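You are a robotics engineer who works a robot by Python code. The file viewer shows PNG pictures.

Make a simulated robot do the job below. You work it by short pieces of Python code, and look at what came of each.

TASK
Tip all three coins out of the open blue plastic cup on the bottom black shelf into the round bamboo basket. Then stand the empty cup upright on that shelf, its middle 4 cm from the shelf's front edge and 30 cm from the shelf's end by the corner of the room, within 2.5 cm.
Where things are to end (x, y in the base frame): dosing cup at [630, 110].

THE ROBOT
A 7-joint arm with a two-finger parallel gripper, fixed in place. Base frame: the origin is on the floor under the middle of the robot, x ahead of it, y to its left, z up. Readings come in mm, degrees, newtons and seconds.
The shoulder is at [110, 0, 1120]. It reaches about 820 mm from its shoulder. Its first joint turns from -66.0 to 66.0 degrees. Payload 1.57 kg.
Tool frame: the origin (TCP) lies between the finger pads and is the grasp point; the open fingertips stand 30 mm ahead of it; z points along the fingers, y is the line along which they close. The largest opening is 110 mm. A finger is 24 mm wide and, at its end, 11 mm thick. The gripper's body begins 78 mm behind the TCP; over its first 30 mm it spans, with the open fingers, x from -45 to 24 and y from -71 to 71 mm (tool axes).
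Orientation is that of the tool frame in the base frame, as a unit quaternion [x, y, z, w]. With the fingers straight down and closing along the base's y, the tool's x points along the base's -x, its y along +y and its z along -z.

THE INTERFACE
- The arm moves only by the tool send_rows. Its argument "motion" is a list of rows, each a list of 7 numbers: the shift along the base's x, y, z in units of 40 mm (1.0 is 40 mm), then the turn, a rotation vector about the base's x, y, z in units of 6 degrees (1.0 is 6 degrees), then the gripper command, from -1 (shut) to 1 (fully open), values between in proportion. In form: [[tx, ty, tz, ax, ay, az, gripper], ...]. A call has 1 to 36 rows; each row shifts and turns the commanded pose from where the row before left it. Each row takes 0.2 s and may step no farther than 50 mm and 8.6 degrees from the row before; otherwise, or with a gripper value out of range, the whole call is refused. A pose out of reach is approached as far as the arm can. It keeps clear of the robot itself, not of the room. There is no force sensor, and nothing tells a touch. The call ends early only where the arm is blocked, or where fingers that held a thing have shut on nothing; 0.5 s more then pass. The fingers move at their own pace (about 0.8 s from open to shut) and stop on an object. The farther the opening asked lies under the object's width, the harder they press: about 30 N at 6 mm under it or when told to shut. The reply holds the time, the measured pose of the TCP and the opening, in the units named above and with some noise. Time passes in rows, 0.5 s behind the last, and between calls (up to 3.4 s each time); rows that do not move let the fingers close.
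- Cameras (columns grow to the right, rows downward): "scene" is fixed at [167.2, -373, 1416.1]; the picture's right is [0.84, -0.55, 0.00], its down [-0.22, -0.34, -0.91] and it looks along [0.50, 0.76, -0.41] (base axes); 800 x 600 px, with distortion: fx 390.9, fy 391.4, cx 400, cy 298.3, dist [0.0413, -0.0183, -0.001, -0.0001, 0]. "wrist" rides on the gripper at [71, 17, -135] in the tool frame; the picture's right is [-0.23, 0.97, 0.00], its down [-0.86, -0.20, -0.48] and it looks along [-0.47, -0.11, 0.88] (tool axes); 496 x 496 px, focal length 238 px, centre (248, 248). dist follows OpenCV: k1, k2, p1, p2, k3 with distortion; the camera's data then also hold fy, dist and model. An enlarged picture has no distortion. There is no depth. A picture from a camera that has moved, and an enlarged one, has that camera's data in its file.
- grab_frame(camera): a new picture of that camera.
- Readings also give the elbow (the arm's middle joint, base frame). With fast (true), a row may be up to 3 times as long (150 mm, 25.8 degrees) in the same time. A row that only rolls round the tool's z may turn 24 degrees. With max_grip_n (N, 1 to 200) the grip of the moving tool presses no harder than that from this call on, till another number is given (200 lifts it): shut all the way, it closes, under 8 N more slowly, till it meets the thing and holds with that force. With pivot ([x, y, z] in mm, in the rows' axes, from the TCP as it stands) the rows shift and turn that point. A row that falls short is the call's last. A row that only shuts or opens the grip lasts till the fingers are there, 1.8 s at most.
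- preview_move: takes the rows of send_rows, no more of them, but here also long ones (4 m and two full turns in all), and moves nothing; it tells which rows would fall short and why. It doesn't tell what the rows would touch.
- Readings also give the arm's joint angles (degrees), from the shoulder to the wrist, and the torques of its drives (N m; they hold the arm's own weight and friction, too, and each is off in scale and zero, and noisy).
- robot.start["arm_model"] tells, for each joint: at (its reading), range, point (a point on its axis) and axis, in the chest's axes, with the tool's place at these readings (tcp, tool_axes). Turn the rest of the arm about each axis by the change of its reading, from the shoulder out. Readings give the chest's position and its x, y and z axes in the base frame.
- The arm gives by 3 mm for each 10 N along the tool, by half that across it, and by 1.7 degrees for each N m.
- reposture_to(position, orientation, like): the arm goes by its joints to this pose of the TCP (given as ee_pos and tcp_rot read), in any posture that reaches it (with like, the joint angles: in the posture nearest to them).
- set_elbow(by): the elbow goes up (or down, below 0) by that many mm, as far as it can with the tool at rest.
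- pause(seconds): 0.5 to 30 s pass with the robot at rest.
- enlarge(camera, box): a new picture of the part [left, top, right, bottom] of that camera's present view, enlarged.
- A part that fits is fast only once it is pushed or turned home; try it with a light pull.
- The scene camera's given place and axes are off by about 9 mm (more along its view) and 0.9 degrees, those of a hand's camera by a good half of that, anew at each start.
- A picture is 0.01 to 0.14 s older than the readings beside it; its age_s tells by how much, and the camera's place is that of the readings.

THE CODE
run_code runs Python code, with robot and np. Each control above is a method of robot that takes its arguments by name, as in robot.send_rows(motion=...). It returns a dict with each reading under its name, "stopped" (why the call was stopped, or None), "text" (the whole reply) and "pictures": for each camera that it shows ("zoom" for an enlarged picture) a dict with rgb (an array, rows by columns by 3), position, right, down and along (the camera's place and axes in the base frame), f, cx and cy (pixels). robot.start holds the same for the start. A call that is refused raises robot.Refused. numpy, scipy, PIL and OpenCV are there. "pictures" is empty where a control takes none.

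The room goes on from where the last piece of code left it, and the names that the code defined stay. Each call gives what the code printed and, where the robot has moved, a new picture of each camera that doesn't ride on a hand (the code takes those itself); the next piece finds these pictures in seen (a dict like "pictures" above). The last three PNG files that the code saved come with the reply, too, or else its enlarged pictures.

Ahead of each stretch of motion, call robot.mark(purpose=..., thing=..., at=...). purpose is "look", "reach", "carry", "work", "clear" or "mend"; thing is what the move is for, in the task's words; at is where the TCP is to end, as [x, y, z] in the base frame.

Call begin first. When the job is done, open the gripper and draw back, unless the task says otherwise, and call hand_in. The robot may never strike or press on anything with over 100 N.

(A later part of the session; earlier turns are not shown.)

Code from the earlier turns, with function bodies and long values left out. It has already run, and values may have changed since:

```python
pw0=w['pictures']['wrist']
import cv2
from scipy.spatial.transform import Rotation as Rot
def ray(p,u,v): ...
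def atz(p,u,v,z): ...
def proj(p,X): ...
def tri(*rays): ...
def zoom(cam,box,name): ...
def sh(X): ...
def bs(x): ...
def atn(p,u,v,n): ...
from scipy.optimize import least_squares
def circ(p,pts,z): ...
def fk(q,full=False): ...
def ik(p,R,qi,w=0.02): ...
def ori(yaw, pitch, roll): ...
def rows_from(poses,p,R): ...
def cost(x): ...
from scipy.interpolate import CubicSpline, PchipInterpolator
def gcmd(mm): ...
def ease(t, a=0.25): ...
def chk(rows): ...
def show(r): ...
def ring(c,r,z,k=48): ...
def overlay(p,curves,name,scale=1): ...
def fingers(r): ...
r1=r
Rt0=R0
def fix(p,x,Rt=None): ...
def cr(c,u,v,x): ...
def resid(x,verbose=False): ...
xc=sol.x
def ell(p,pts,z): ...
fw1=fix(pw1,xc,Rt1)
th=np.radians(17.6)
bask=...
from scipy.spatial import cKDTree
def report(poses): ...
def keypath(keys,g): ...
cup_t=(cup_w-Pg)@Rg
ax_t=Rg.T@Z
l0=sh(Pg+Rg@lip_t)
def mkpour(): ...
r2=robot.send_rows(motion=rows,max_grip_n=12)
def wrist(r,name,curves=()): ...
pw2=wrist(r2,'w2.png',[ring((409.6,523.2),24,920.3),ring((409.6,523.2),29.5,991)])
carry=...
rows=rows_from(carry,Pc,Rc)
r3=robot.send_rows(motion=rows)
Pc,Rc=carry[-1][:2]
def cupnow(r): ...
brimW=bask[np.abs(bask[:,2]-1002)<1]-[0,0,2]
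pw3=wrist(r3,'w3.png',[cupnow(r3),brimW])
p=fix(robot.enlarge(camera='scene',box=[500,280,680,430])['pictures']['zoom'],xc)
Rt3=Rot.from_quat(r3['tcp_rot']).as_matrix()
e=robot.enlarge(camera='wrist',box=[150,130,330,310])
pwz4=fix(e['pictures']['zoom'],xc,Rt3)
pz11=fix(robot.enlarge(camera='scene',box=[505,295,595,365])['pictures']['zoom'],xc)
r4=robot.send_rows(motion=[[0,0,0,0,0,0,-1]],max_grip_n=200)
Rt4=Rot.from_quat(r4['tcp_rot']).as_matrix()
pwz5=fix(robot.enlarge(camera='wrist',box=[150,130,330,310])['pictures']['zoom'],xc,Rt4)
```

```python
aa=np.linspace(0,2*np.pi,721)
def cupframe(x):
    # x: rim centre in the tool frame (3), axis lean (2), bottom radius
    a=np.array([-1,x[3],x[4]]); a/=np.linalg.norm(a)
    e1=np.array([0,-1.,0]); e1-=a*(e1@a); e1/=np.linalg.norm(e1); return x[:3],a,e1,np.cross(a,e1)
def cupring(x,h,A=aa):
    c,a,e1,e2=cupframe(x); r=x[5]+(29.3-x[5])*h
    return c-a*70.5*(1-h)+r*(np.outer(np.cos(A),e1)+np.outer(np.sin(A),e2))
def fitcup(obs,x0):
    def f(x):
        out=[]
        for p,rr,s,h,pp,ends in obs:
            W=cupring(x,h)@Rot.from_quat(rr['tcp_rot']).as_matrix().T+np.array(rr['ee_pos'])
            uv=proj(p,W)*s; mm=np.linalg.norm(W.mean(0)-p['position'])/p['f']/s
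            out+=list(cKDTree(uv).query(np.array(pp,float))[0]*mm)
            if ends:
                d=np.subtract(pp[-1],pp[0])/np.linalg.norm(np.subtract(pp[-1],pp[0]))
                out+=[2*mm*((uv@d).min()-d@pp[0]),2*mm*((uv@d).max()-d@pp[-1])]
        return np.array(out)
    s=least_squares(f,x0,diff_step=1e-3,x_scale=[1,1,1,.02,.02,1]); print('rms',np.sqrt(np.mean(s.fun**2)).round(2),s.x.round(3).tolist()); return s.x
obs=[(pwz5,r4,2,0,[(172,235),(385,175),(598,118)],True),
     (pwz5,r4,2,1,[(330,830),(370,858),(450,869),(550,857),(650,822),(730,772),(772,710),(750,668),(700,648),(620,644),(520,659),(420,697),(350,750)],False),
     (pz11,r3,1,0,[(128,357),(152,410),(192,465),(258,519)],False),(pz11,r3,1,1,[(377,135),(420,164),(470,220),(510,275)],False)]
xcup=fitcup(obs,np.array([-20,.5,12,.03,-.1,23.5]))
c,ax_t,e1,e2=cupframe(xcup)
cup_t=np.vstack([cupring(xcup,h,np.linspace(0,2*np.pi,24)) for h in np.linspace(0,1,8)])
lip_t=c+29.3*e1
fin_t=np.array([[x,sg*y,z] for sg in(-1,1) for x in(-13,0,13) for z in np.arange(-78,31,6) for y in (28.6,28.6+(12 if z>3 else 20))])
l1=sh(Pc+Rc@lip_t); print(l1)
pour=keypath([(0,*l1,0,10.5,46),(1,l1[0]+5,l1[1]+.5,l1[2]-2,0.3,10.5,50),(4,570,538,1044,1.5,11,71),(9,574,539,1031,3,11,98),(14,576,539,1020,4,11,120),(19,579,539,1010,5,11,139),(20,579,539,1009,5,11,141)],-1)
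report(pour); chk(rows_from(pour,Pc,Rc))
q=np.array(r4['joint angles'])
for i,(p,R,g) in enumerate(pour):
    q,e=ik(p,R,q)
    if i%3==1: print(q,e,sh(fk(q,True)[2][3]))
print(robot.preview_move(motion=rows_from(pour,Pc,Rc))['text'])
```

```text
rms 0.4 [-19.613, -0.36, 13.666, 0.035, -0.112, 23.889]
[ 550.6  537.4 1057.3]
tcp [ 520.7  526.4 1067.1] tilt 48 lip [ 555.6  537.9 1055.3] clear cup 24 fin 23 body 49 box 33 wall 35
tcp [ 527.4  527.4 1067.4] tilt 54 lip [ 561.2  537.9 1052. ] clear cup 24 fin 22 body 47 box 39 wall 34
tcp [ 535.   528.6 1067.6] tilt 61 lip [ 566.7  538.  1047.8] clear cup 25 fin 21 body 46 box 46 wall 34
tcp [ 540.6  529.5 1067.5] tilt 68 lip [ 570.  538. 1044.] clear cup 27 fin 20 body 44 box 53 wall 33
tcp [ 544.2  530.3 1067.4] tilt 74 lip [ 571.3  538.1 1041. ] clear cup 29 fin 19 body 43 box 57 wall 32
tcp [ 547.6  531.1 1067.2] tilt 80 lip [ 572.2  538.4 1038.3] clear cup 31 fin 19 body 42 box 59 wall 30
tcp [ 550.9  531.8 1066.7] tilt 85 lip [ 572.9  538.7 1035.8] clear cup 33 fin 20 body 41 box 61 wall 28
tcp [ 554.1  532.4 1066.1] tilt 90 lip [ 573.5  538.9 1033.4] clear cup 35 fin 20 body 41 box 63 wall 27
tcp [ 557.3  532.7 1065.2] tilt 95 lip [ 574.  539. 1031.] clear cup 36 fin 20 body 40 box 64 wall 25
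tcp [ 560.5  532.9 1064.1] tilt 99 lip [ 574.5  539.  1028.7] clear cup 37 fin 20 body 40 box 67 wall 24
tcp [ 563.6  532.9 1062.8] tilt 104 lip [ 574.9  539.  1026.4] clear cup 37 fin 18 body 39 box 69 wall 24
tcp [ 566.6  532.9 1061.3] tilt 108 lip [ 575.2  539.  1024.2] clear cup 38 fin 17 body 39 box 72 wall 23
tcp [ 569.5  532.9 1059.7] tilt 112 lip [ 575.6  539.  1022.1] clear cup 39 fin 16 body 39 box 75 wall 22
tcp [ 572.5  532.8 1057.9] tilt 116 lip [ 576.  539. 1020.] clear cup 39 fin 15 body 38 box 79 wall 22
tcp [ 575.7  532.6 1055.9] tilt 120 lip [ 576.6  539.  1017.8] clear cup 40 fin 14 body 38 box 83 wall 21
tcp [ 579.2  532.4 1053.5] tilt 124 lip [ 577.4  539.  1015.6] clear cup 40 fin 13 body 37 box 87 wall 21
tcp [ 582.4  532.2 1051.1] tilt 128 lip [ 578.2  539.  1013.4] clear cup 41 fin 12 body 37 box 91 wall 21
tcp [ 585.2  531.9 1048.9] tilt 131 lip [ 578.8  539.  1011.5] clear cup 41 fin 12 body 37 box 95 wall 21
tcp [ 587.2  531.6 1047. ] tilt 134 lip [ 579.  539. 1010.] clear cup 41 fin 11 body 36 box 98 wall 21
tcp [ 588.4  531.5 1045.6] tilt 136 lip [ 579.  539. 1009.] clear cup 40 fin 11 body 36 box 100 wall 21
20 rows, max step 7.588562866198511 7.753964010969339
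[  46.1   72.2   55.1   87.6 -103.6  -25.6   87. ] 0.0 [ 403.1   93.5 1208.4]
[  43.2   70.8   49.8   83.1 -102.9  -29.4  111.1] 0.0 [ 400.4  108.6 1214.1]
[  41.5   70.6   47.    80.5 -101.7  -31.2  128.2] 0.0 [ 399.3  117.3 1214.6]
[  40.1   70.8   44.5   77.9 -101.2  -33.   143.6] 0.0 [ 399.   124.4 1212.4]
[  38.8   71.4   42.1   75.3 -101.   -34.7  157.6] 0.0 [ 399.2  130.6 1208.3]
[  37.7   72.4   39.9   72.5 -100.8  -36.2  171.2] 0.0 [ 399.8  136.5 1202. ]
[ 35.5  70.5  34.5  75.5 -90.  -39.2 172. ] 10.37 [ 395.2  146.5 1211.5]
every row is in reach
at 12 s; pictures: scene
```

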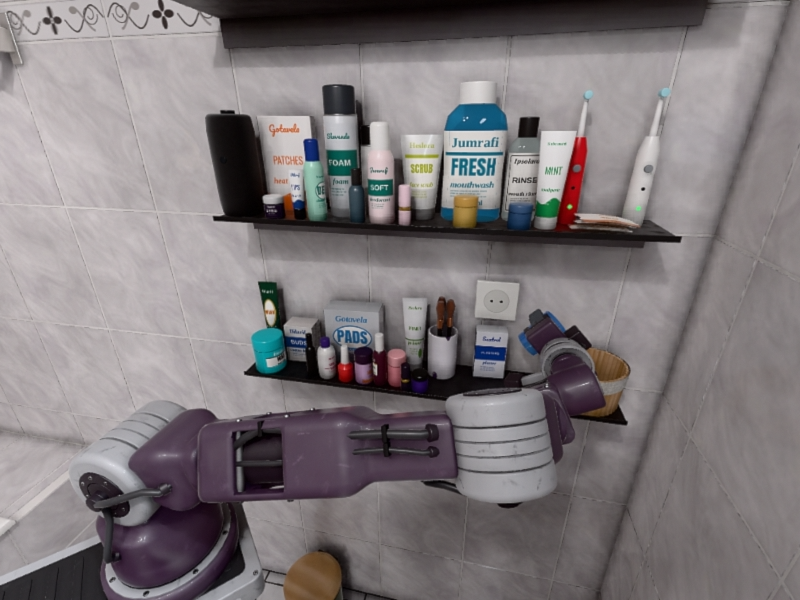

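```python
def ikfree(p,R,qi,j3):
    def f(q):
        a,b=fk(q); return np.r_[a-p,Rot.from_matrix(b@R.T).as_rotvec()*300,q[2]-j3]
    return least_squares(f,qi).x
for yaw,pitch in [(5,11),(5,4),(12,4),(12,8),(18,4),(18,8),(24,6)]:
    R=ori(yaw,pitch,138); p=bs((579,541,1012))-R@lip_t
    print(yaw,pitch,end=' '); report([(p,R,0)])
    for j3 in (20,40,55,70):
        print('     ',ikfree(p,R,np.array([38,72,j3,72,-90,-30,165.]),j3))
```

```text
5 11 tcp [ 586.6  533.7 1049.1] tilt 133 lip [ 579.  541. 1012.] clear cup 40 fin 13 body 35 box 98 wall 19
      [ 28.6  68.3  20.   71.  -86.  -49.  176.4]
      [  37.4   73.3   40.    70.8 -102.   -36.1  177.9]
      [  42.5   80.    55.    69.  -122.2  -27.2  186.9]
      [  45.    88.8   70.    62.5 -158.1  -24.3  210.7]
5 4 tcp [ 586.2  529.3 1048. ] tilt 135 lip [ 579.  541. 1012.] clear cup 42 fin 7 body 33 box 99 wall 27
      [ 29.   71.1  20.   71.7 -79.8 -55.7 169.5]
      [ 37.9  75.9  40.   71.9 -94.  -42.3 168.4]
      [  43.3   82.2   55.    71.1 -109.6  -32.   172.6]
      [  46.4   91.1   70.    67.3 -138.3  -24.5  189.1]
12 4 tcp [ 584.7  528.5 1048. ] tilt 135 lip [ 579.  541. 1012.] clear cup 42 fin 7 body 34 box 100 wall 24
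      [ 27.3  66.8  20.   81.5 -64.7 -53.4 157.5]
      [ 37.2  71.4  40.   82.1 -72.3 -39.6 150.2]
      [ 43.4  77.2  55.   82.4 -77.9 -27.9 144.8]
      [ 47.8  85.1  70.   82.6 -83.6 -15.1 139.3]
12 8 tcp [ 585.3  531.  1048.7] tilt 134 lip [ 579.  541. 1012.] clear cup 43 fin 10 body 35 box 100 wall 20
      [ 27.   65.   20.   81.3 -67.  -48.7 160.6]
      [ 36.8  69.5  40.   81.8 -74.1 -35.  153.6]
      [ 42.9  75.3  55.   82.1 -79.4 -23.4 148.2]
      [ 47.2  83.   70.   82.3 -84.5 -10.7 142.4]
18 4 tcp [ 583.4  527.9 1048. ] tilt 135 lip [ 579.  541. 1012.] clear cup 42 fin 7 body 34 box 101 wall 22
      [ 25.1  64.1  20.   87.4 -51.7 -52.9 148.5]
      [ 35.6  68.4  40.   87.8 -54.8 -40.2 136.8]
      [ 42.2  74.   55.   87.8 -54.3 -29.5 125.4]
      [ 46.9  81.   70.   86.8 -46.9 -17.8 107.5]
18 8 tcp [ 584.2  530.4 1048.7] tilt 134 lip [ 579.  541. 1012.] clear cup 43 fin 10 body 36 box 102 wall 18
      [ 24.8  62.2  20.   87.1 -53.1 -47.7 151. ]
      [ 35.1  66.4  40.   87.3 -54.8 -35.1 138.8]
      [ 41.5  71.8  55.   87.  -52.2 -24.5 125.9]
      [ 45.9  78.4  70.   85.  -39.1 -12.9 102.9]
24 6 tcp [ 582.5  528.7 1048.4] tilt 134 lip [ 579.  541. 1012.] clear cup 42 fin 9 body 36 box 103 wall 18
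      [ 22.3  61.   20.   91.4 -39.3 -50.6 141.6]
      [ 33.2  65.1  40.   91.2 -38.6 -39.8 126.2]
      [ 40.1  70.5  55.   90.5 -34.1 -30.9 110.7]
      [ 45.4  77.7  70.   88.2 -21.8 -21.4  87.3]
at 12 s; pictures: none, as the robot has not moved
```

```python
pour=keypath([(0,*l1,0,10.5,46),(1,l1[0]+5,l1[1]+.5,l1[2]-2,0.8,10.5,50),(4,570,539,1044,5,10,71),(9,574,540,1032,10,9.5,98),(14,576,540,1023,14,9,120),(19,579,540,1014,16,9,139),(20,579,540,1013,16,9,141)],-1)
pour+= [pour[-1]]*2
report(pour[::3]); rows=rows_from(pour,Pc,Rc); chk(rows)
pv=robot.preview_move(motion=rows)['text']; print(pv)
if pv.startswith('every row'):
    robot.mark(purpose='work',thing='tip the three coins out of the blue cup into the bamboo basket',at=[float(v) for v in pour[-1][0]])
    r5=robot.send_rows(motion=rows); show(r5); Pc,Rc=pour[-1][:2]
    pw5=wrist(r5,'w5.png',[cupnow(r5)])
    p=fix(robot.enlarge(camera='scene',box=[500,280,680,430])['pictures']['zoom'],xc); overlay(p,[cupnow(r5)],'z12.png')
```

```text
tcp [ 520.6  526.8 1067.1] tilt 48 lip [ 555.6  537.9 1055.3] clear cup 24 fin 23 body 49 box 33 wall 35
tcp [ 540.1  531.9 1067.3] tilt 68 lip [ 570.  539. 1044.] clear cup 27 fin 19 body 43 box 55 wall 29
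tcp [ 550.2  534.4 1067. ] tilt 85 lip [ 572.9  539.8 1036.3] clear cup 34 fin 20 body 41 box 62 wall 21
tcp [ 559.6  534.8 1065.3] tilt 99 lip [ 574.5  540.  1030. ] clear cup 38 fin 20 body 40 box 68 wall 17
tcp [ 568.3  533.7 1062.1] tilt 112 lip [ 575.6  540.  1024.8] clear cup 42 fin 17 body 39 box 78 wall 16
tcp [ 577.6  531.9 1056.8] tilt 124 lip [ 577.4  540.  1019.1] clear cup 44 fin 15 body 38 box 91 wall 17
tcp [ 585.3  530.  1050.7] tilt 134 lip [ 579.  540. 1014.] clear cup 44 fin 13 body 37 box 103 wall 19
tcp [ 586.5  529.6 1049.4] tilt 136 lip [ 579.  540. 1013.] clear cup 44 fin 13 body 37 box 105 wall 19
22 rows, max step 7.59401303147661 8.081573325693805
every row is in reach
stopped None tcp [ 585.9  529.6 1049.4] z [ 27.5  94.9 -15.7] y [ 77.3 -12.1  62.3] open 57.2 q [46.2, 78.6, 69.7, 84.2, -49.5, -10.5, 115.6] elbow [ 411.3   96.6 1178.9] tq [0.28, -12.56, 4.96, -1.94, -0.49, -1.19, -0.11]
at 17 s; pictures: scene, w5.png, z12.png
```

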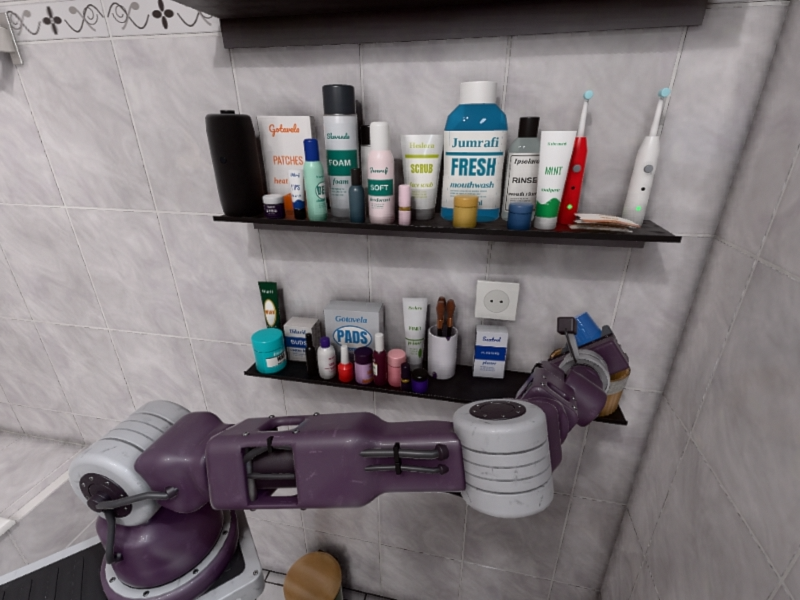

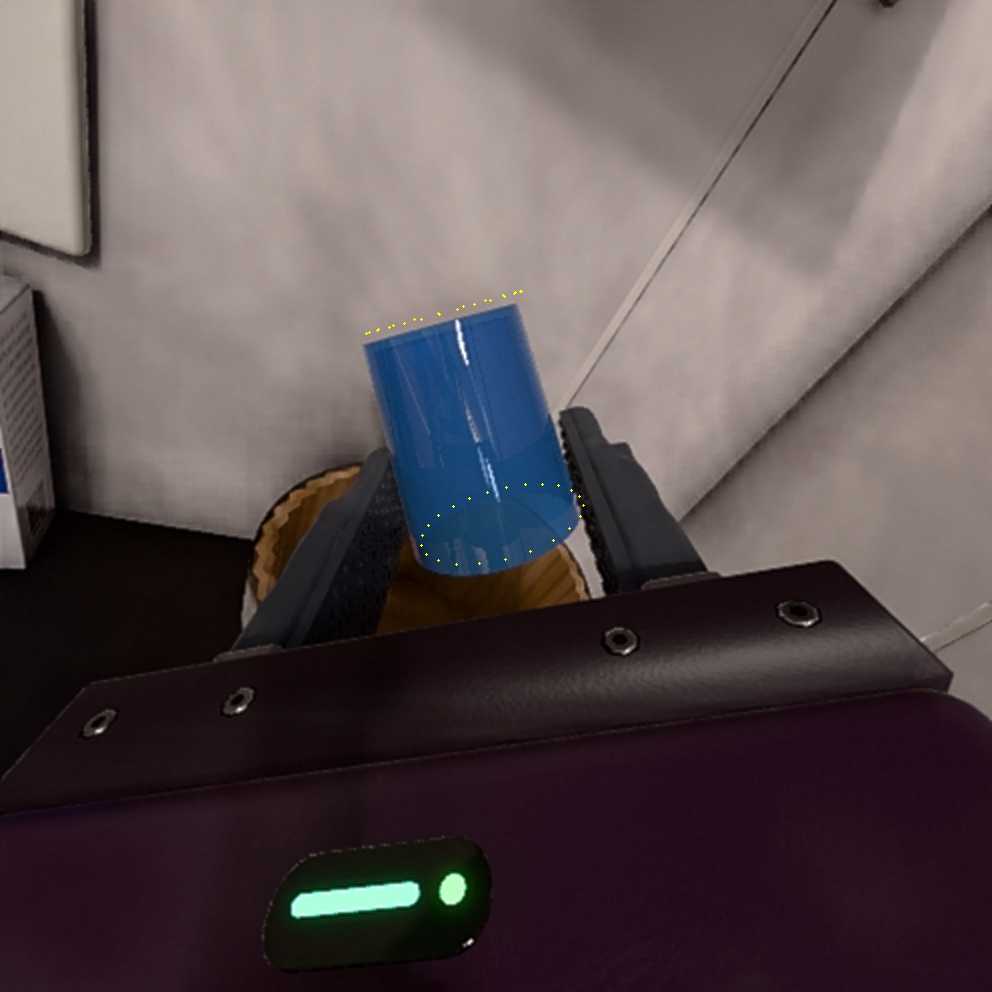

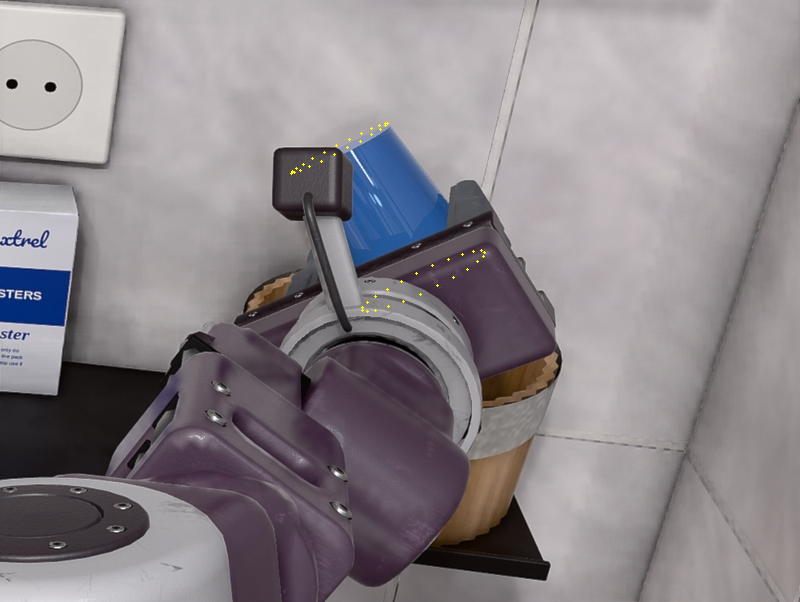

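```python
Rt5=Rot.from_quat(r5['tcp_rot']).as_matrix()
e=robot.enlarge(camera='wrist',box=[150,130,330,310])['pictures']['zoom']
print('cam in tool',Rt5.T@(e['position']-np.array(r5['ee_pos'])),Rt5.T@e['along']*100,'earlier',Rt4.T@(pwz5['position']-np.array(r4['ee_pos']))-xc[6:9], Rt4.T@pwz5['along']*100)
pwz6=fix(e,xc,Rt5); overlay(pwz6,[],'wz6.png',2)
e=fix(robot.enlarge(camera='wrist',box=[110,190,320,400])['pictures']['zoom'],xc,Rt5)
e['rgb']=(255*(e['rgb']/255.)**0.6).astype(np.uint8)
overlay(e,[bask[np.abs(bask[:,2]-922)<1]],'wz7.png',2)
```

```text
cam in tool [  70.6   14.7 -135.9] [-46.7 -10.8  87.8] earlier [  73.4   16.6 -134.4] [-46.9 -10.4  87.7]
at 17 s; pictures: wz6.png, wz7.png
```

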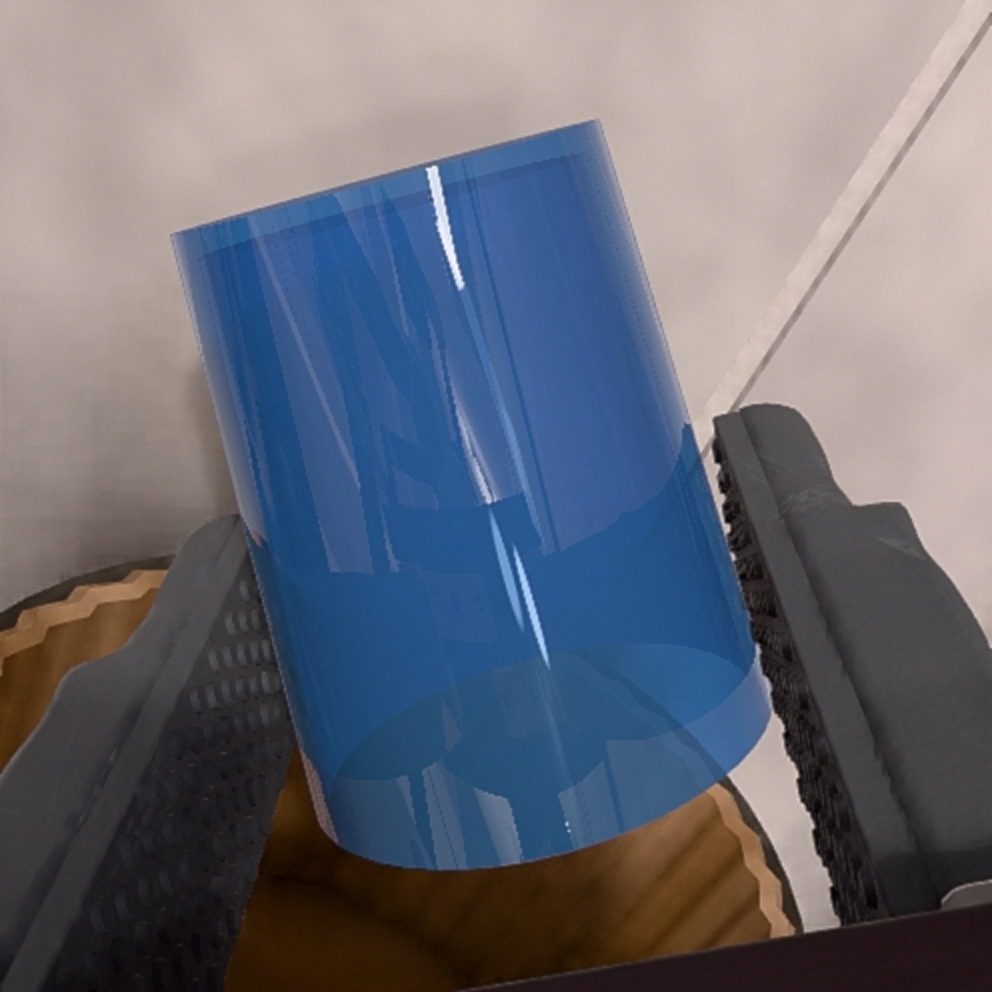

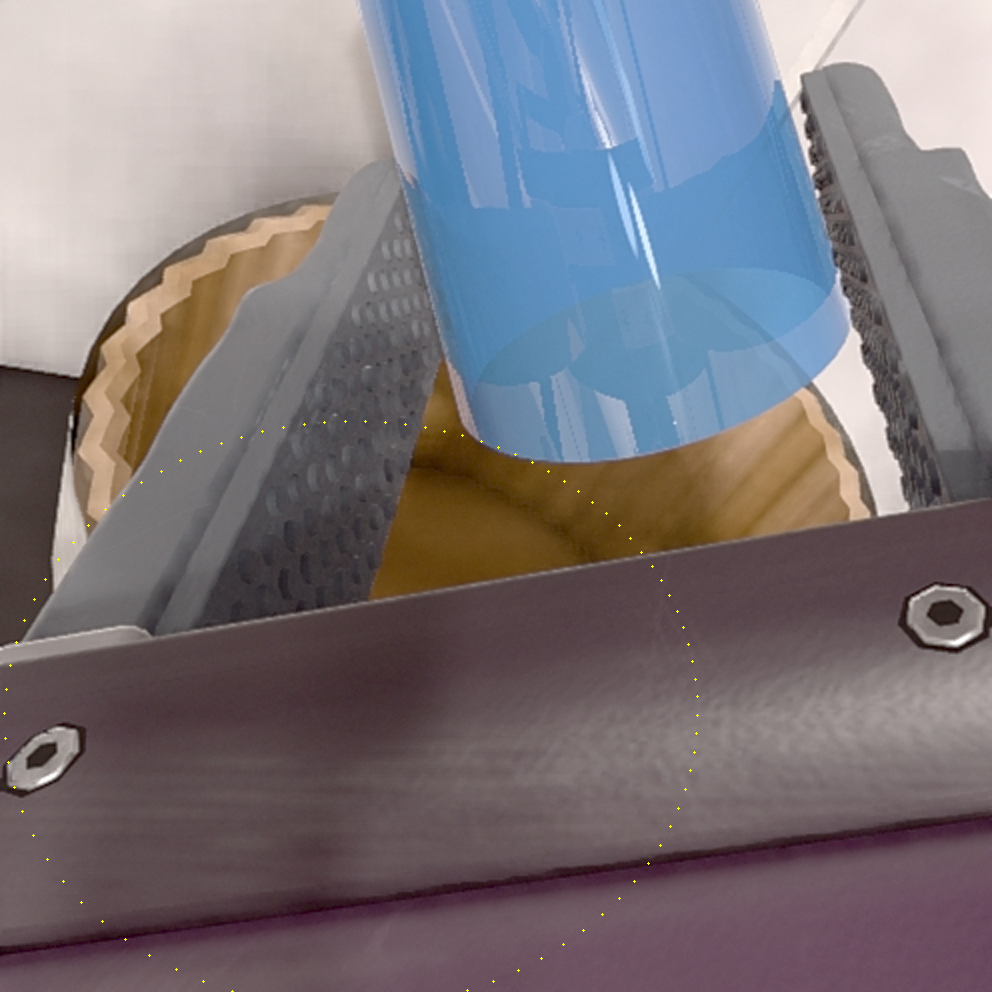

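```python
mask=np.zeros((992,992),np.uint8)
for poly in ([(0,780),(90,683),(835,560),(950,670),(992,700),(992,992),(0,992)],[(385,448),(330,505),(215,660),(378,633),(410,530)],[(562,408),(590,408),(630,445),(720,575),(605,595)],[(365,345),(517,305),(580,520),(540,562),(470,577),(420,565)]):
    cv2.fillPoly(mask,[np.array(poly,np.int32)],1)
camT={k:Rt5.T@pw5[k] for k in('right','down','along')}; camP=np.array([71,17,-135])+xc[6:9]
def camat(p,R): 
    c=dict(pw5); c['position']=p+R@camP
    for k in camT: c[k]=R@camT[k]
    return c
def inell(X,a,b):
    d=sh(X)[:,:2]-[597,543]; u=d@[np.cos(th),np.sin(th)]; v=d@[-np.sin(th),np.cos(th)]; return (u/a)**2+(v/b)**2<1
G=np.array([bs((s,n_,928)) for s in np.arange(530,665,4) for n_ in np.arange(485,602,4)]); G=G[inell(G,63,53)]
def vis(p,R):
    c=camat(p,R); uv=(proj(c,G)*2).astype(int); ok=(uv>=0).all(1)&(uv<992).all(1)
    ok[ok]&=mask[uv[ok,1],uv[ok,0]]==0
    t=(1000-928)/(c['position'][2]-928); return (ok&inell(G+(c['position']-G)*t,66,56)).mean()
for yaw in (5,16):
  for pitch in (10,20,30):
    for z in (1075,1110):
        print(yaw,pitch,z,[[round(float(vis(bs((s,530,z)),ori(yaw,pitch,roll))),2) for roll in (50,65,80,95)] for s in (550,585)])
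```

```text
5 10 1075 [[0.0, 0.1, 0.25, 0.14], [0.04, 0.21, 0.37, 0.43]]
5 10 1110 [[0.23, 0.34, 0.44, 0.37], [0.32, 0.44, 0.53, 0.62]]
5 20 1075 [[0.15, 0.28, 0.39, 0.17], [0.25, 0.4, 0.52, 0.51]]
5 20 1110 [[0.38, 0.47, 0.56, 0.42], [0.48, 0.56, 0.64, 0.72]]
5 30 1075 [[0.33, 0.44, 0.42, 0.18], [0.44, 0.55, 0.65, 0.56]]
5 30 1110 [[0.5, 0.57, 0.65, 0.41], [0.59, 0.67, 0.73, 0.76]]
16 10 1075 [[0.0, 0.1, 0.25, 0.15], [0.07, 0.24, 0.4, 0.47]]
16 10 1110 [[0.23, 0.34, 0.44, 0.41], [0.35, 0.47, 0.56, 0.64]]
16 20 1075 [[0.15, 0.28, 0.39, 0.18], [0.28, 0.43, 0.55, 0.56]]
16 20 1110 [[0.37, 0.46, 0.55, 0.44], [0.5, 0.58, 0.65, 0.73]]
16 30 1075 [[0.33, 0.44, 0.42, 0.19], [0.47, 0.57, 0.67, 0.6]]
16 30 1110 [[0.49, 0.57, 0.64, 0.41], [0.61, 0.68, 0.75, 0.79]]
at 17 s; pictures: none, as the robot has not moved
```

```python
def tcppath(keys,g):
    K=np.array(keys,float); f=PchipInterpolator(K[:,0],K[:,1:])
    return [(bs(f(i)[:3]),ori(*f(i)[3:6]),g) for i in range(1,int(K[-1,0])+1)]
s0=sh(Pc)
back1=tcppath([(0,*s0,16,9,141),(1,s0[0],s0[1],s0[2]+5,16,9.5,136),(4,583,528,1082,15,12,113),(7,575,526,1100,14,14,91)],-1)
report(back1); rows=rows_from(back1,Pc,Rc); chk(rows)
pv=robot.preview_move(motion=rows_from(back1+[(bs((470,505,1075)),ori(6,10,30),-1),(bs((365,507,975)),ori(0,6,0),-1)],Pc,Rc))['text']; print(pv)
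if pv.startswith('every row'):
    robot.mark(purpose='carry',thing='empty blue plastic cup, to its place on the bottom shelf',at=[float(v) for v in bs((365,507,973))])
    r6=robot.send_rows(motion=rows); show(r6); Pc,Rc=back1[-1][:2]
    pw6=wrist(r6,'w6.png')
    u,v=proj(pw6,bs((605,550,945)))[0]; l=int(max(0,u-75)); t=int(max(0,v-75))
    e=robot.enlarge(camera='wrist',box=[l,t,l+150,t+150])['pictures']['zoom']
    e['rgb']=(255*(e['rgb']/255.)**0.7).astype(np.uint8); overlay(e,[],'wz8.png',2)
```

```text
tcp [ 586.5  529.6 1054.4] tilt 131 lip [ 581.8  538.7 1017.2] clear cup 46 fin 16 body 38 box 104 wall 19
tcp [ 585.9  529.3 1062.7] tilt 125 lip [ 585.2  536.7 1024.8] clear cup 51 fin 22 body 41 box 102 wall 19
tcp [ 584.6  528.7 1073. ] tilt 117 lip [ 588.6  534.1 1035. ] clear cup 57 fin 30 body 45 box 100 wall 19
tcp [ 583.  528. 1082.] tilt 109 lip [ 591.7  531.8 1044.6] clear cup 63 fin 38 body 49 box 99 wall 20
tcp [ 581.   527.4 1088.9] tilt 102 lip [ 594.   529.9 1052.7] clear cup 67 fin 45 body 55 box 98 wall 22
tcp [ 578.2  526.7 1095. ] tilt 95 lip [ 595.3  528.2 1060.4] clear cup 68 fin 51 body 61 box 97 wall 24
tcp [ 575.  526. 1100.] tilt 87 lip [ 595.9  526.8 1067.6] clear cup 67 fin 56 body 67 box 96 wall 26
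7 rows, max step 10.410899133390803 8.244052371626083
every row is in reach
stopped None tcp [ 576.6  526.  1099.1] z [ 23.5  94.  -24.6] y [ 7.2 23.5 96.9] open 57.2 q [45.4, 66.9, 62.2, 86.9, -69.4, -9.9, 96.8] elbow [ 394.5   99.9 1241.7] tq [0.56, -12.11, 4.83, -2.88, -0.38, -1.16, 0.0]
at 18 s; pictures: scene, w6.png, wz8.png
```

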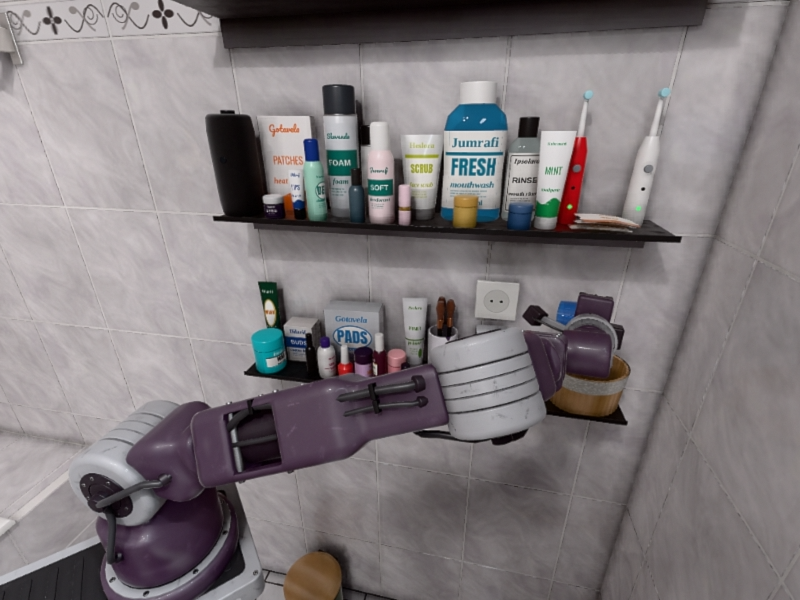

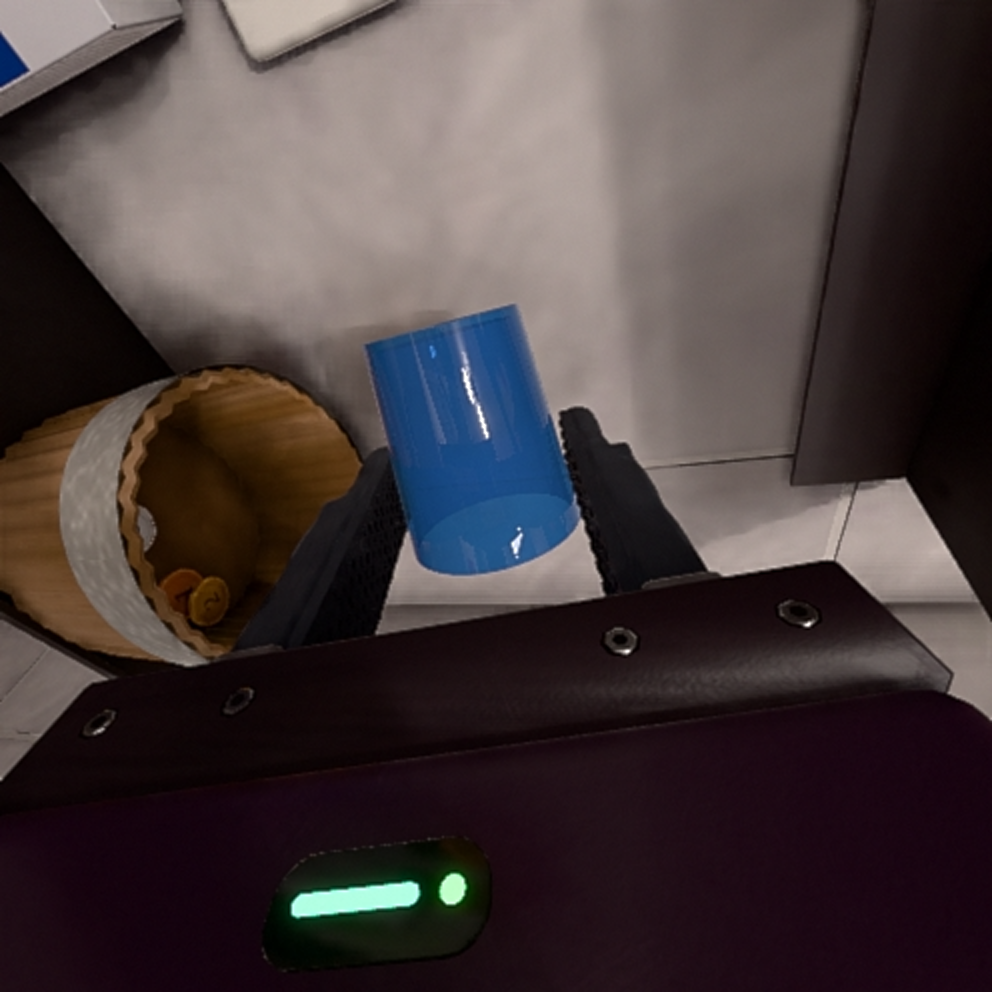

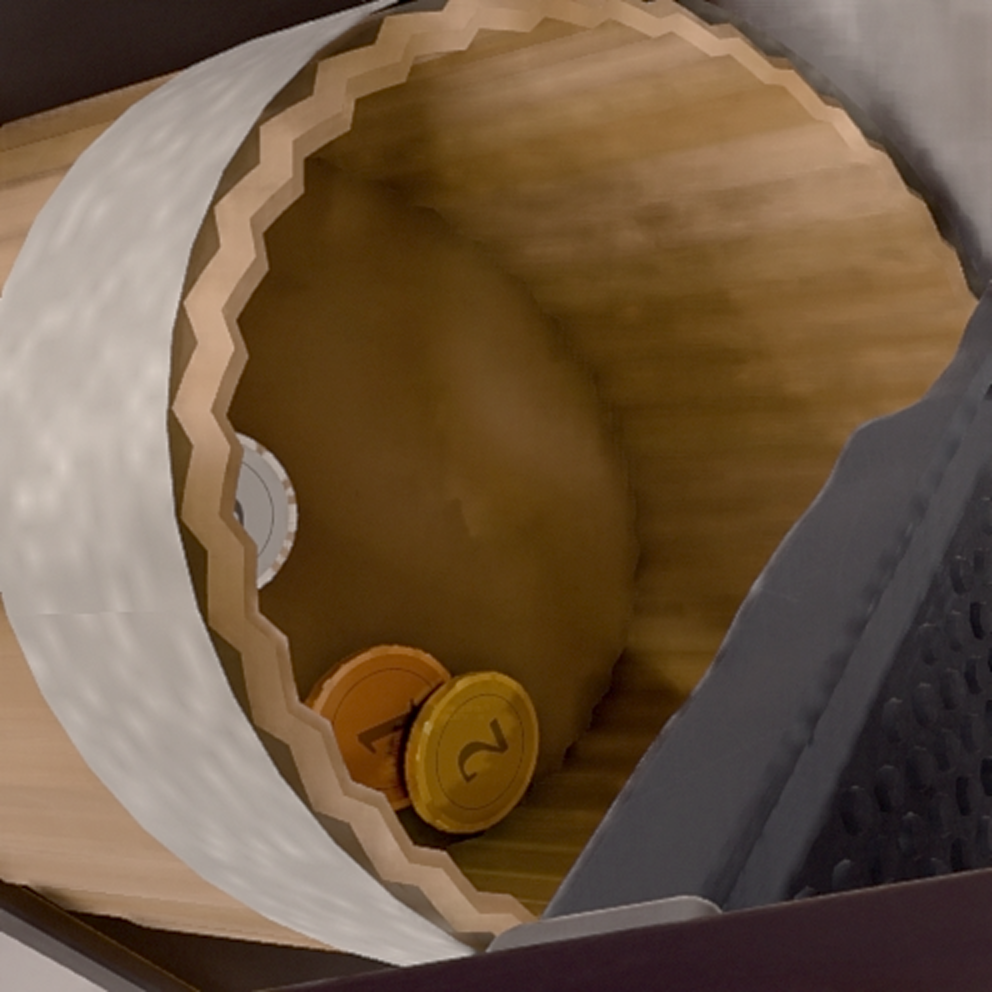

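```python
pairs=[(fix(pw0,xc,Rt0),robot.start),(fw1,r1),(pw2,r2),(pw3,r3),(pwz5,r4),(pw5,r5),(pwz6,r5),(pw6,r6)]
mount={k:np.mean([Rot.from_quat(r_['tcp_rot']).as_matrix().T@p_[k] for p_,r_ in pairs],0) for k in('right','down','along')}
mount['position']=camP
ident={'tcp_rot':[0,0,0,1],'ee_pos':[0,0,0]}
cz={**pwz5,**mount}
obs2=[(cz,ident,*obs[0][2:]),(cz,ident,*obs[1][2:]),obs[2],obs[3]]
xcup=fitcup(obs2,xcup)
c,ax_t,e1,e2=cupframe(xcup); bot_t=c-70.5*ax_t
cup_t=np.vstack([cupring(xcup,h,np.linspace(0,2*np.pi,24)) for h in np.linspace(0,1,8)])
# slip from the near rim edge in the wrist pictures, at the grasp and now
cw={**pw2,**mount}
for uv,zz in (((500,609),-18.5),((490,573),-15.5)):
    o,d=ray(cw,uv[0]/2,uv[1]/2); print('near rim in tool',o+d*(zz-o[2])/d[2])
sol2=least_squares(lambda v:(ori(-6,*v)@ax_t)[:2],[6,0]); pp,rr_=sol2.x; Rp=ori(-6,pp,rr_)
Pp=bs((364,521.5,920.3))-Rp@bot_t; print('pitch, roll',sol2.x,'place tcp',sh(Pp),Pp,'cup',bs((364,521.5,920.3)))
s0=sh(Pc); sp=sh(Pp)
back2=tcppath([(0,*s0,14,14,91),(1,s0[0]-5,s0[1]-1,s0[2],13.5,14,86),(5,510,512,1085,8,11,55),(9,420,506,1040,0,8,24),(13,sp[0]+2,sp[1],sp[2]+20,-6,pp,rr_),(15,sp[0],sp[1],sp[2]+6,-6,pp,rr_),(17,sp[0],sp[1],sp[2]-1,-6,pp,rr_)],-1)
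report(back2); chk(rows_from(back2,Pc,Rc))
kh=cKDTree(np.vstack([ring((316.3,575.7),30,z,90) for z in np.arange(920,1100,3)]+[ring((279,504),16.5,z,60) for z in np.arange(920,969,3)]))
print('holder/jar clearance',[round(float(kh.query(np.vstack([cup_t,fin_t])@R.T+p)[0].min())) for p,R,g in back2[-6:]],'open',kh.query((fin_t+np.sign(fin_t[:,1:2])*[0,9,0])@Rp.T+Pp)[0].min())
print(robot.preview_move(motion=rows_from(back2+[(Pp-100*Rp[:,2]+[0,0,15],Rp,0)],Pc,Rc))['text'])
```

```text
rms 0.76 [-20.321, 0.538, 10.497, 0.035, -0.118, 23.523]
near rim in tool [-31.   -1.  -18.5]
near rim in tool [-19.2  -1.6 -15.5]
pitch, roll [6.7 2. ] place tcp [365.2 508.8 971.8] [618.  101.5 971.8] cup [626.1 111.4 920.3]
tcp [ 570.  525. 1100.] tilt 83 lip [ 593.5  525.9 1069.4] clear cup 65 fin 54 body 69 box 94 wall 31
tcp [ 560.2  522.6 1098.7] tilt 76 lip [ 586.9  524.  1070.9] clear cup 59 fin 51 body 72 box 87 wall 35
tcp [ 545.6  518.8 1095.3] tilt 69 lip [ 575.7  521.4 1071.3] clear cup 52 fin 45 body 74 box 75 wall 41
tcp [ 528.2  514.9 1090.5] tilt 60 lip [ 561.2  519.2 1071. ] clear cup 48 fin 40 body 77 box 59 wall 47
tcp [ 510.  512. 1085.] tilt 52 lip [ 545.1  518.1 1070.2] clear cup 48 fin 37 body 80 box 43 wall 53
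tcp [ 488.9  509.9 1077. ] tilt 45 lip [ 525.3  518.  1067.1] clear cup 51 fin 36 body 82 box 29 wall 56
tcp [ 464.3  508.  1065.5] tilt 37 lip [ 501.2  518.4 1060.8] clear cup 59 fin 44 body 85 box 27 wall 57
tcp [ 440.1  506.6 1052.5] tilt 29 lip [ 476.5  519.1 1052.9] clear cup 72 fin 56 body 88 box 27 wall 57
tcp [ 420.  506. 1040.] tilt 22 lip [ 455.5  520.4 1044.8] clear cup 84 fin 68 body 92 box 25 wall 58
tcp [ 402.7  506.4 1027.5] tilt 15 lip [ 436.6  522.5 1036.8] clear cup 98 fin 80 body 96 box 23 wall 57
tcp [ 386.1  507.4 1014.4] tilt 8 lip [ 417.7  524.9 1027.9] clear cup 113 fin 94 body 101 box 19 wall 56
tcp [ 373.3  508.3 1002. ] tilt 2 lip [ 402.7  526.8 1018.7] clear cup 126 fin 106 body 106 box 20 wall 56
tcp [367.2 508.8 991.8] tilt 0 lip [ 395.7  527.6 1009.7] clear cup 132 fin 112 body 108 box 21 wall 55
tcp [365.7 508.8 983.9] tilt 0 lip [ 394.3  527.6 1001.7] clear cup 133 fin 113 body 109 box 22 wall 55
tcp [365.2 508.8 977.8] tilt 0 lip [393.7 527.6 995.7] clear cup 133 fin 114 body 109 box 22 wall 55
tcp [365.2 508.8 973.6] tilt 0 lip [393.7 527.6 991.5] clear cup 133 fin 114 body 108 box 22 wall 55
tcp [365.2 508.8 970.8] tilt 0 lip [393.7 527.6 988.7] clear cup 133 fin 114 body 108 box 22 wall 55
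17 rows, max step 27.563425382316606 8.879784625871055
holder/jar clearance [12, 11, 10, 10, 10, 10] open 10.493637238435696
every row is in reach
at 18 s; pictures: scene
```

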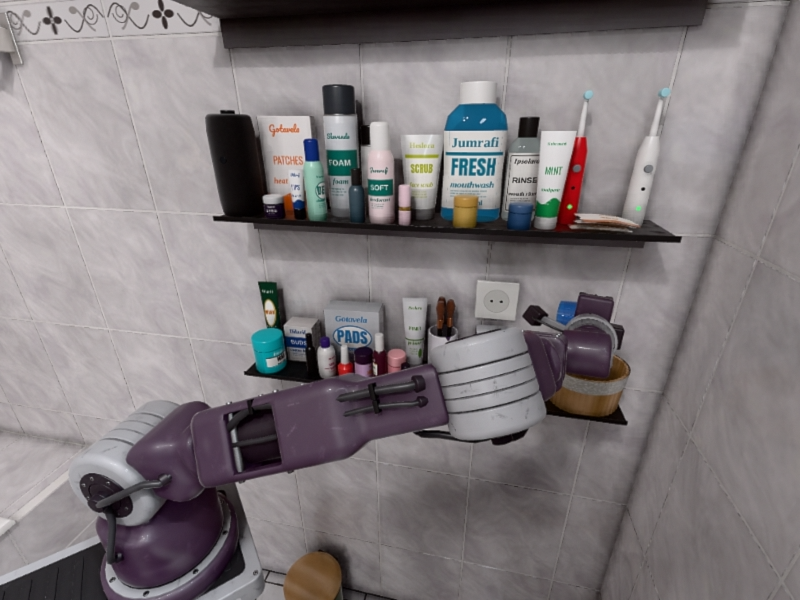

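```python
sp=np.array([365.3,507.2,971.3])
back2=tcppath([(0,*s0,14,14,91),(1,s0[0]-5,s0[1]-1,s0[2],13.5,14,86),(5,515,512,1086,8,11,57),(10,412,505,1035,-1,8,22),(14,sp[0]+2,sp[1],sp[2]+20,-6,pp,rr_),(16,sp[0],sp[1],sp[2]+5,-6,pp,rr_),(18,sp[0],sp[1],sp[2]-1,-6,pp,rr_)],-1)
rows=rows_from(back2,Pc,Rc); chk(rows)
robot.mark(purpose='carry',thing='empty blue plastic cup, to its place on the bottom shelf',at=[float(v) for v in back2[-1][0]])
r7=robot.send_rows(motion=rows); show(r7); Pc,Rc=back2[-1][:2]
tgt=[ring((364,522),23.7,920.3),ring((364,522),29.4,991)]
pw7=wrist(r7,'w7.png',tgt)
p=fix(robot.enlarge(camera='scene',box=[400,320,520,420])['pictures']['zoom'],xc); overlay(p,tgt,'z13.png')
```

```text
18 rows, max step 25.796541752344943 8.283737492449642
stopped None tcp [365.7 507.7 971.2] z [-10.6  98.8 -11. ] y [-99.4 -10.3   3.1] open 57.2 q [34.7, 69.1, 34.2, 119.5, -64.8, -55.8, -15.0] elbow [ 392.8  150.3 1218.7] tq [0.37, -7.35, 0.87, -1.17, 0.01, 0.12, -0.02]
at 22 s; pictures: scene, w7.png, z13.png
```

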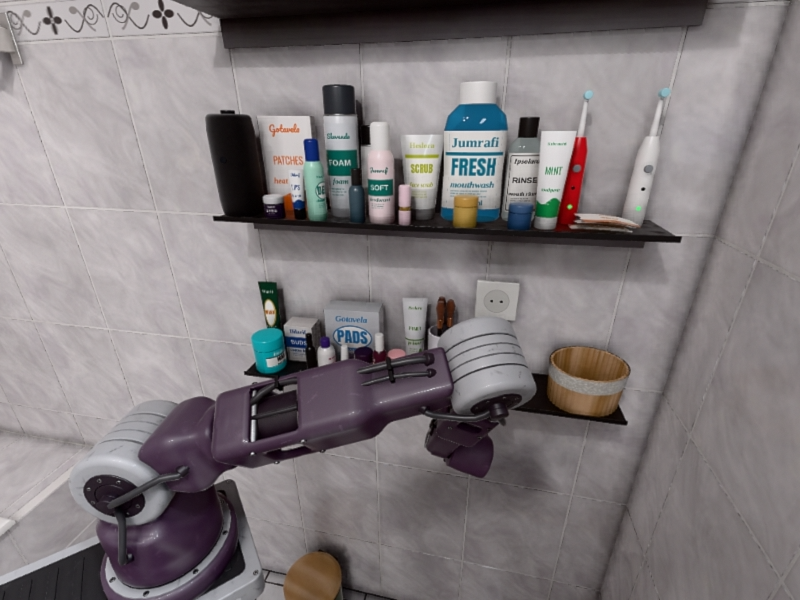

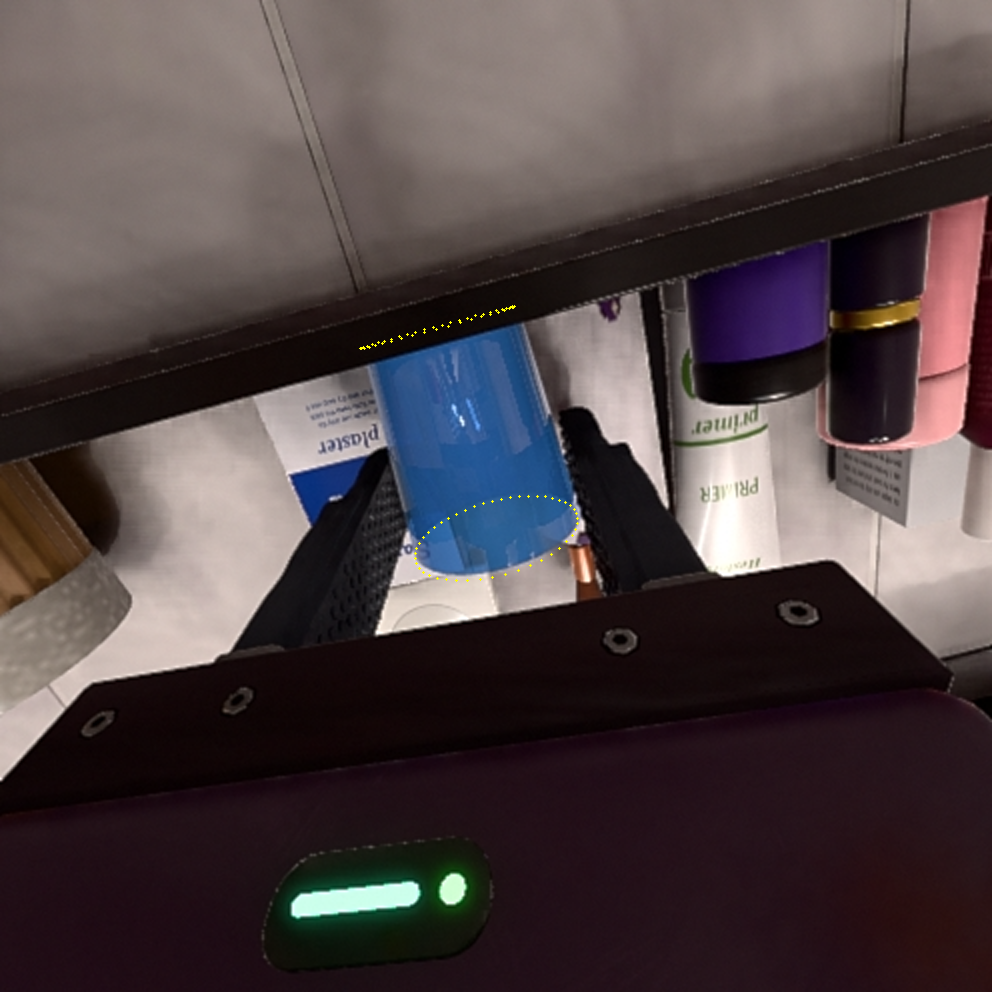

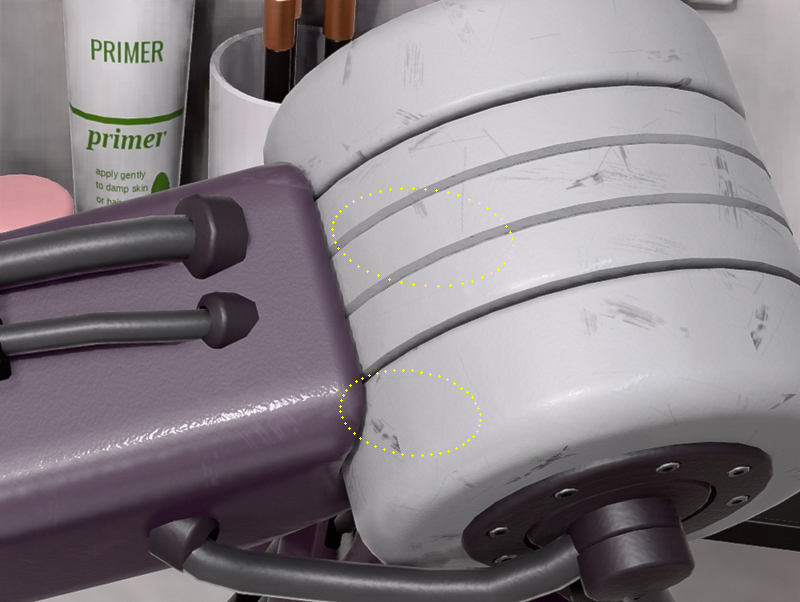

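```python
s0=sh(Pc)
out=tcppath([(0,*s0,-6,pp,rr_),(1,s0[0]+.6,s0[1]-6,s0[2]+.7,-6,pp,rr_),(4,s0[0]+5.8,s0[1]-55,s0[2]+9,-6,pp+1,rr_),(7,s0[0]+11,s0[1]-102,s0[2]+27,-2,13,0),(8,s0[0]+11.5,s0[1]-108,s0[2]+30,-1.5,14,0)],gcmd(76))
out=[(p,R,g if i<4 else 1.0) for i,(p,R,g) in enumerate(out)]
rows=[[0,0,0,0,0,0,gcmd(76)],[0,0,0,0,0,0,gcmd(76)]]+rows_from(out,Pc,Rc); chk(rows)
pv=robot.preview_move(motion=rows)['text']; print(pv)
if pv.startswith('every row'):
    robot.mark(purpose='clear',thing='empty blue plastic cup',at=[float(v) for v in out[-1][0]])
    ra=robot.send_rows(motion=rows[:1]); show(ra)
    if ra['opening']>70:
        r8=robot.send_rows(motion=rows[2:]); show(r8); Pc,Rc=out[-1][:2]
        pw8=wrist(r8,'w8.png',tgt)
        pz14=fix(robot.enlarge(camera='scene',box=[400,320,520,420])['pictures']['zoom'],xc); overlay(pz14,tgt,'z14.png')
```

```text
10 rows, max step 18.741249426801755 2.8475063427189142
every row is in reach
stopped None tcp [365.9 507.1 969.1] z [-10.4  98.8 -11.6] y [-99.4 -10.1   2.9] open 76.0 q [34.7, 69.2, 33.9, 119.5, -64.8, -55.6, -15.1] elbow [ 393.9  152.6 1218. ] tq [0.31, -10.31, 3.0, -1.14, -0.38, -1.1, -0.01]
stopped None tcp [ 376.2  397.5 1000. ] z [ -2.2  96.9 -24.5] y [-100.    -2.4   -0.2] open 110.2 q [47.8, 54.8, 29.3, 136.3, -68.2, -55.5, -15.5] elbow [ 365.6   77.4 1293.9] tq [0.14, -8.65, 2.04, -0.9, -0.28, -1.09, -0.04]
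at 25 s; pictures: scene, w8.png, z14.png
```

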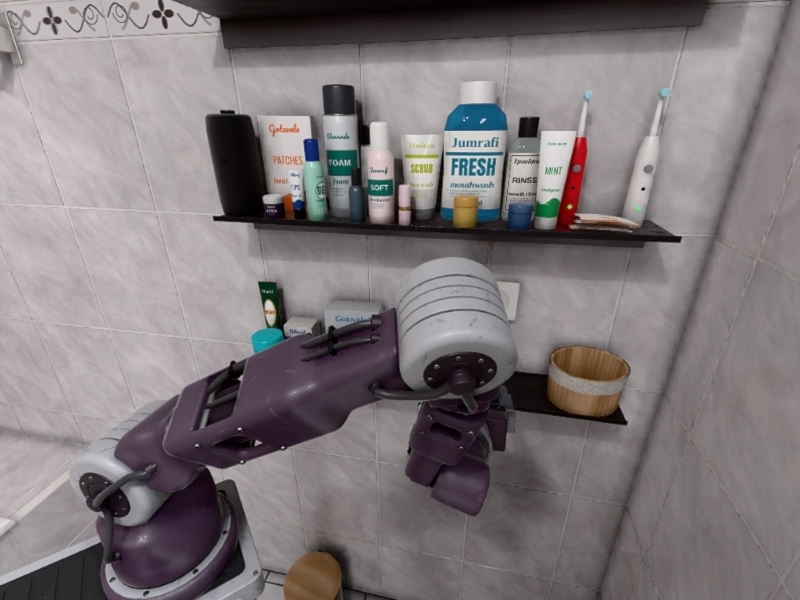

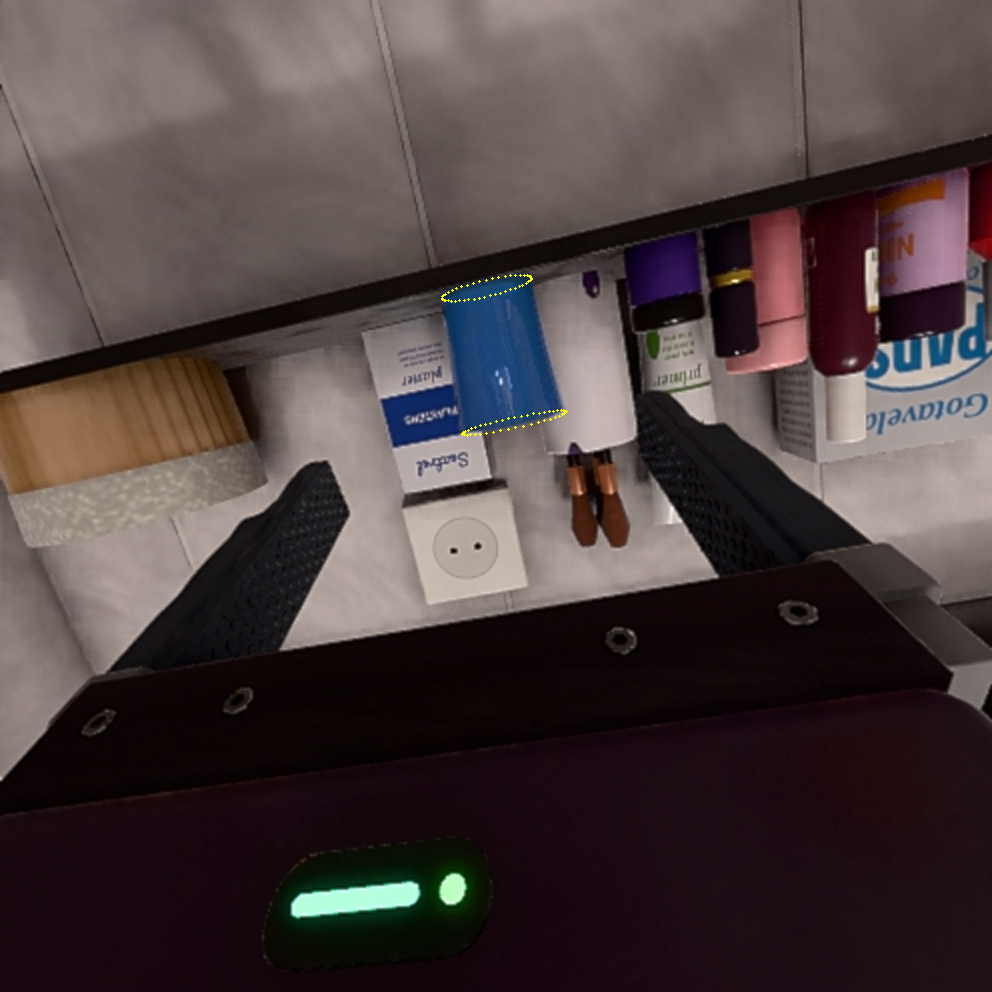

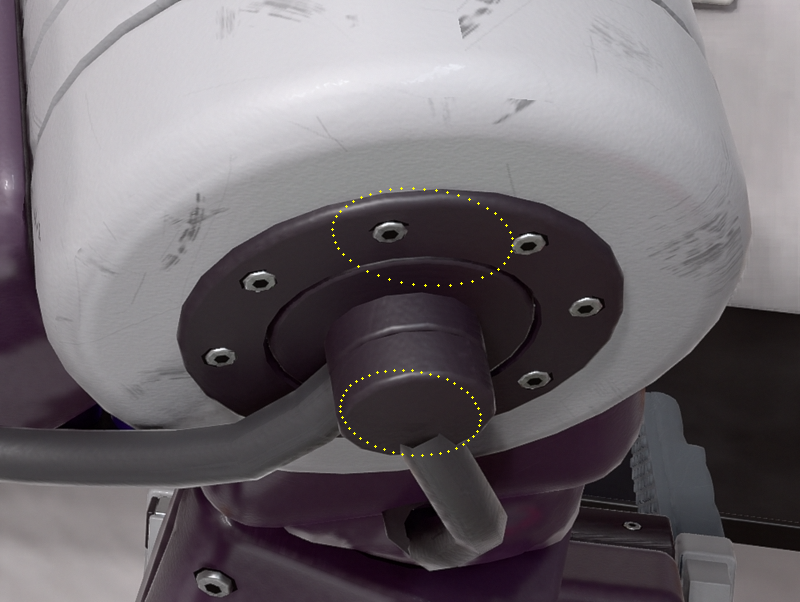

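Request:
hand_in()

```text
Handed in.
```

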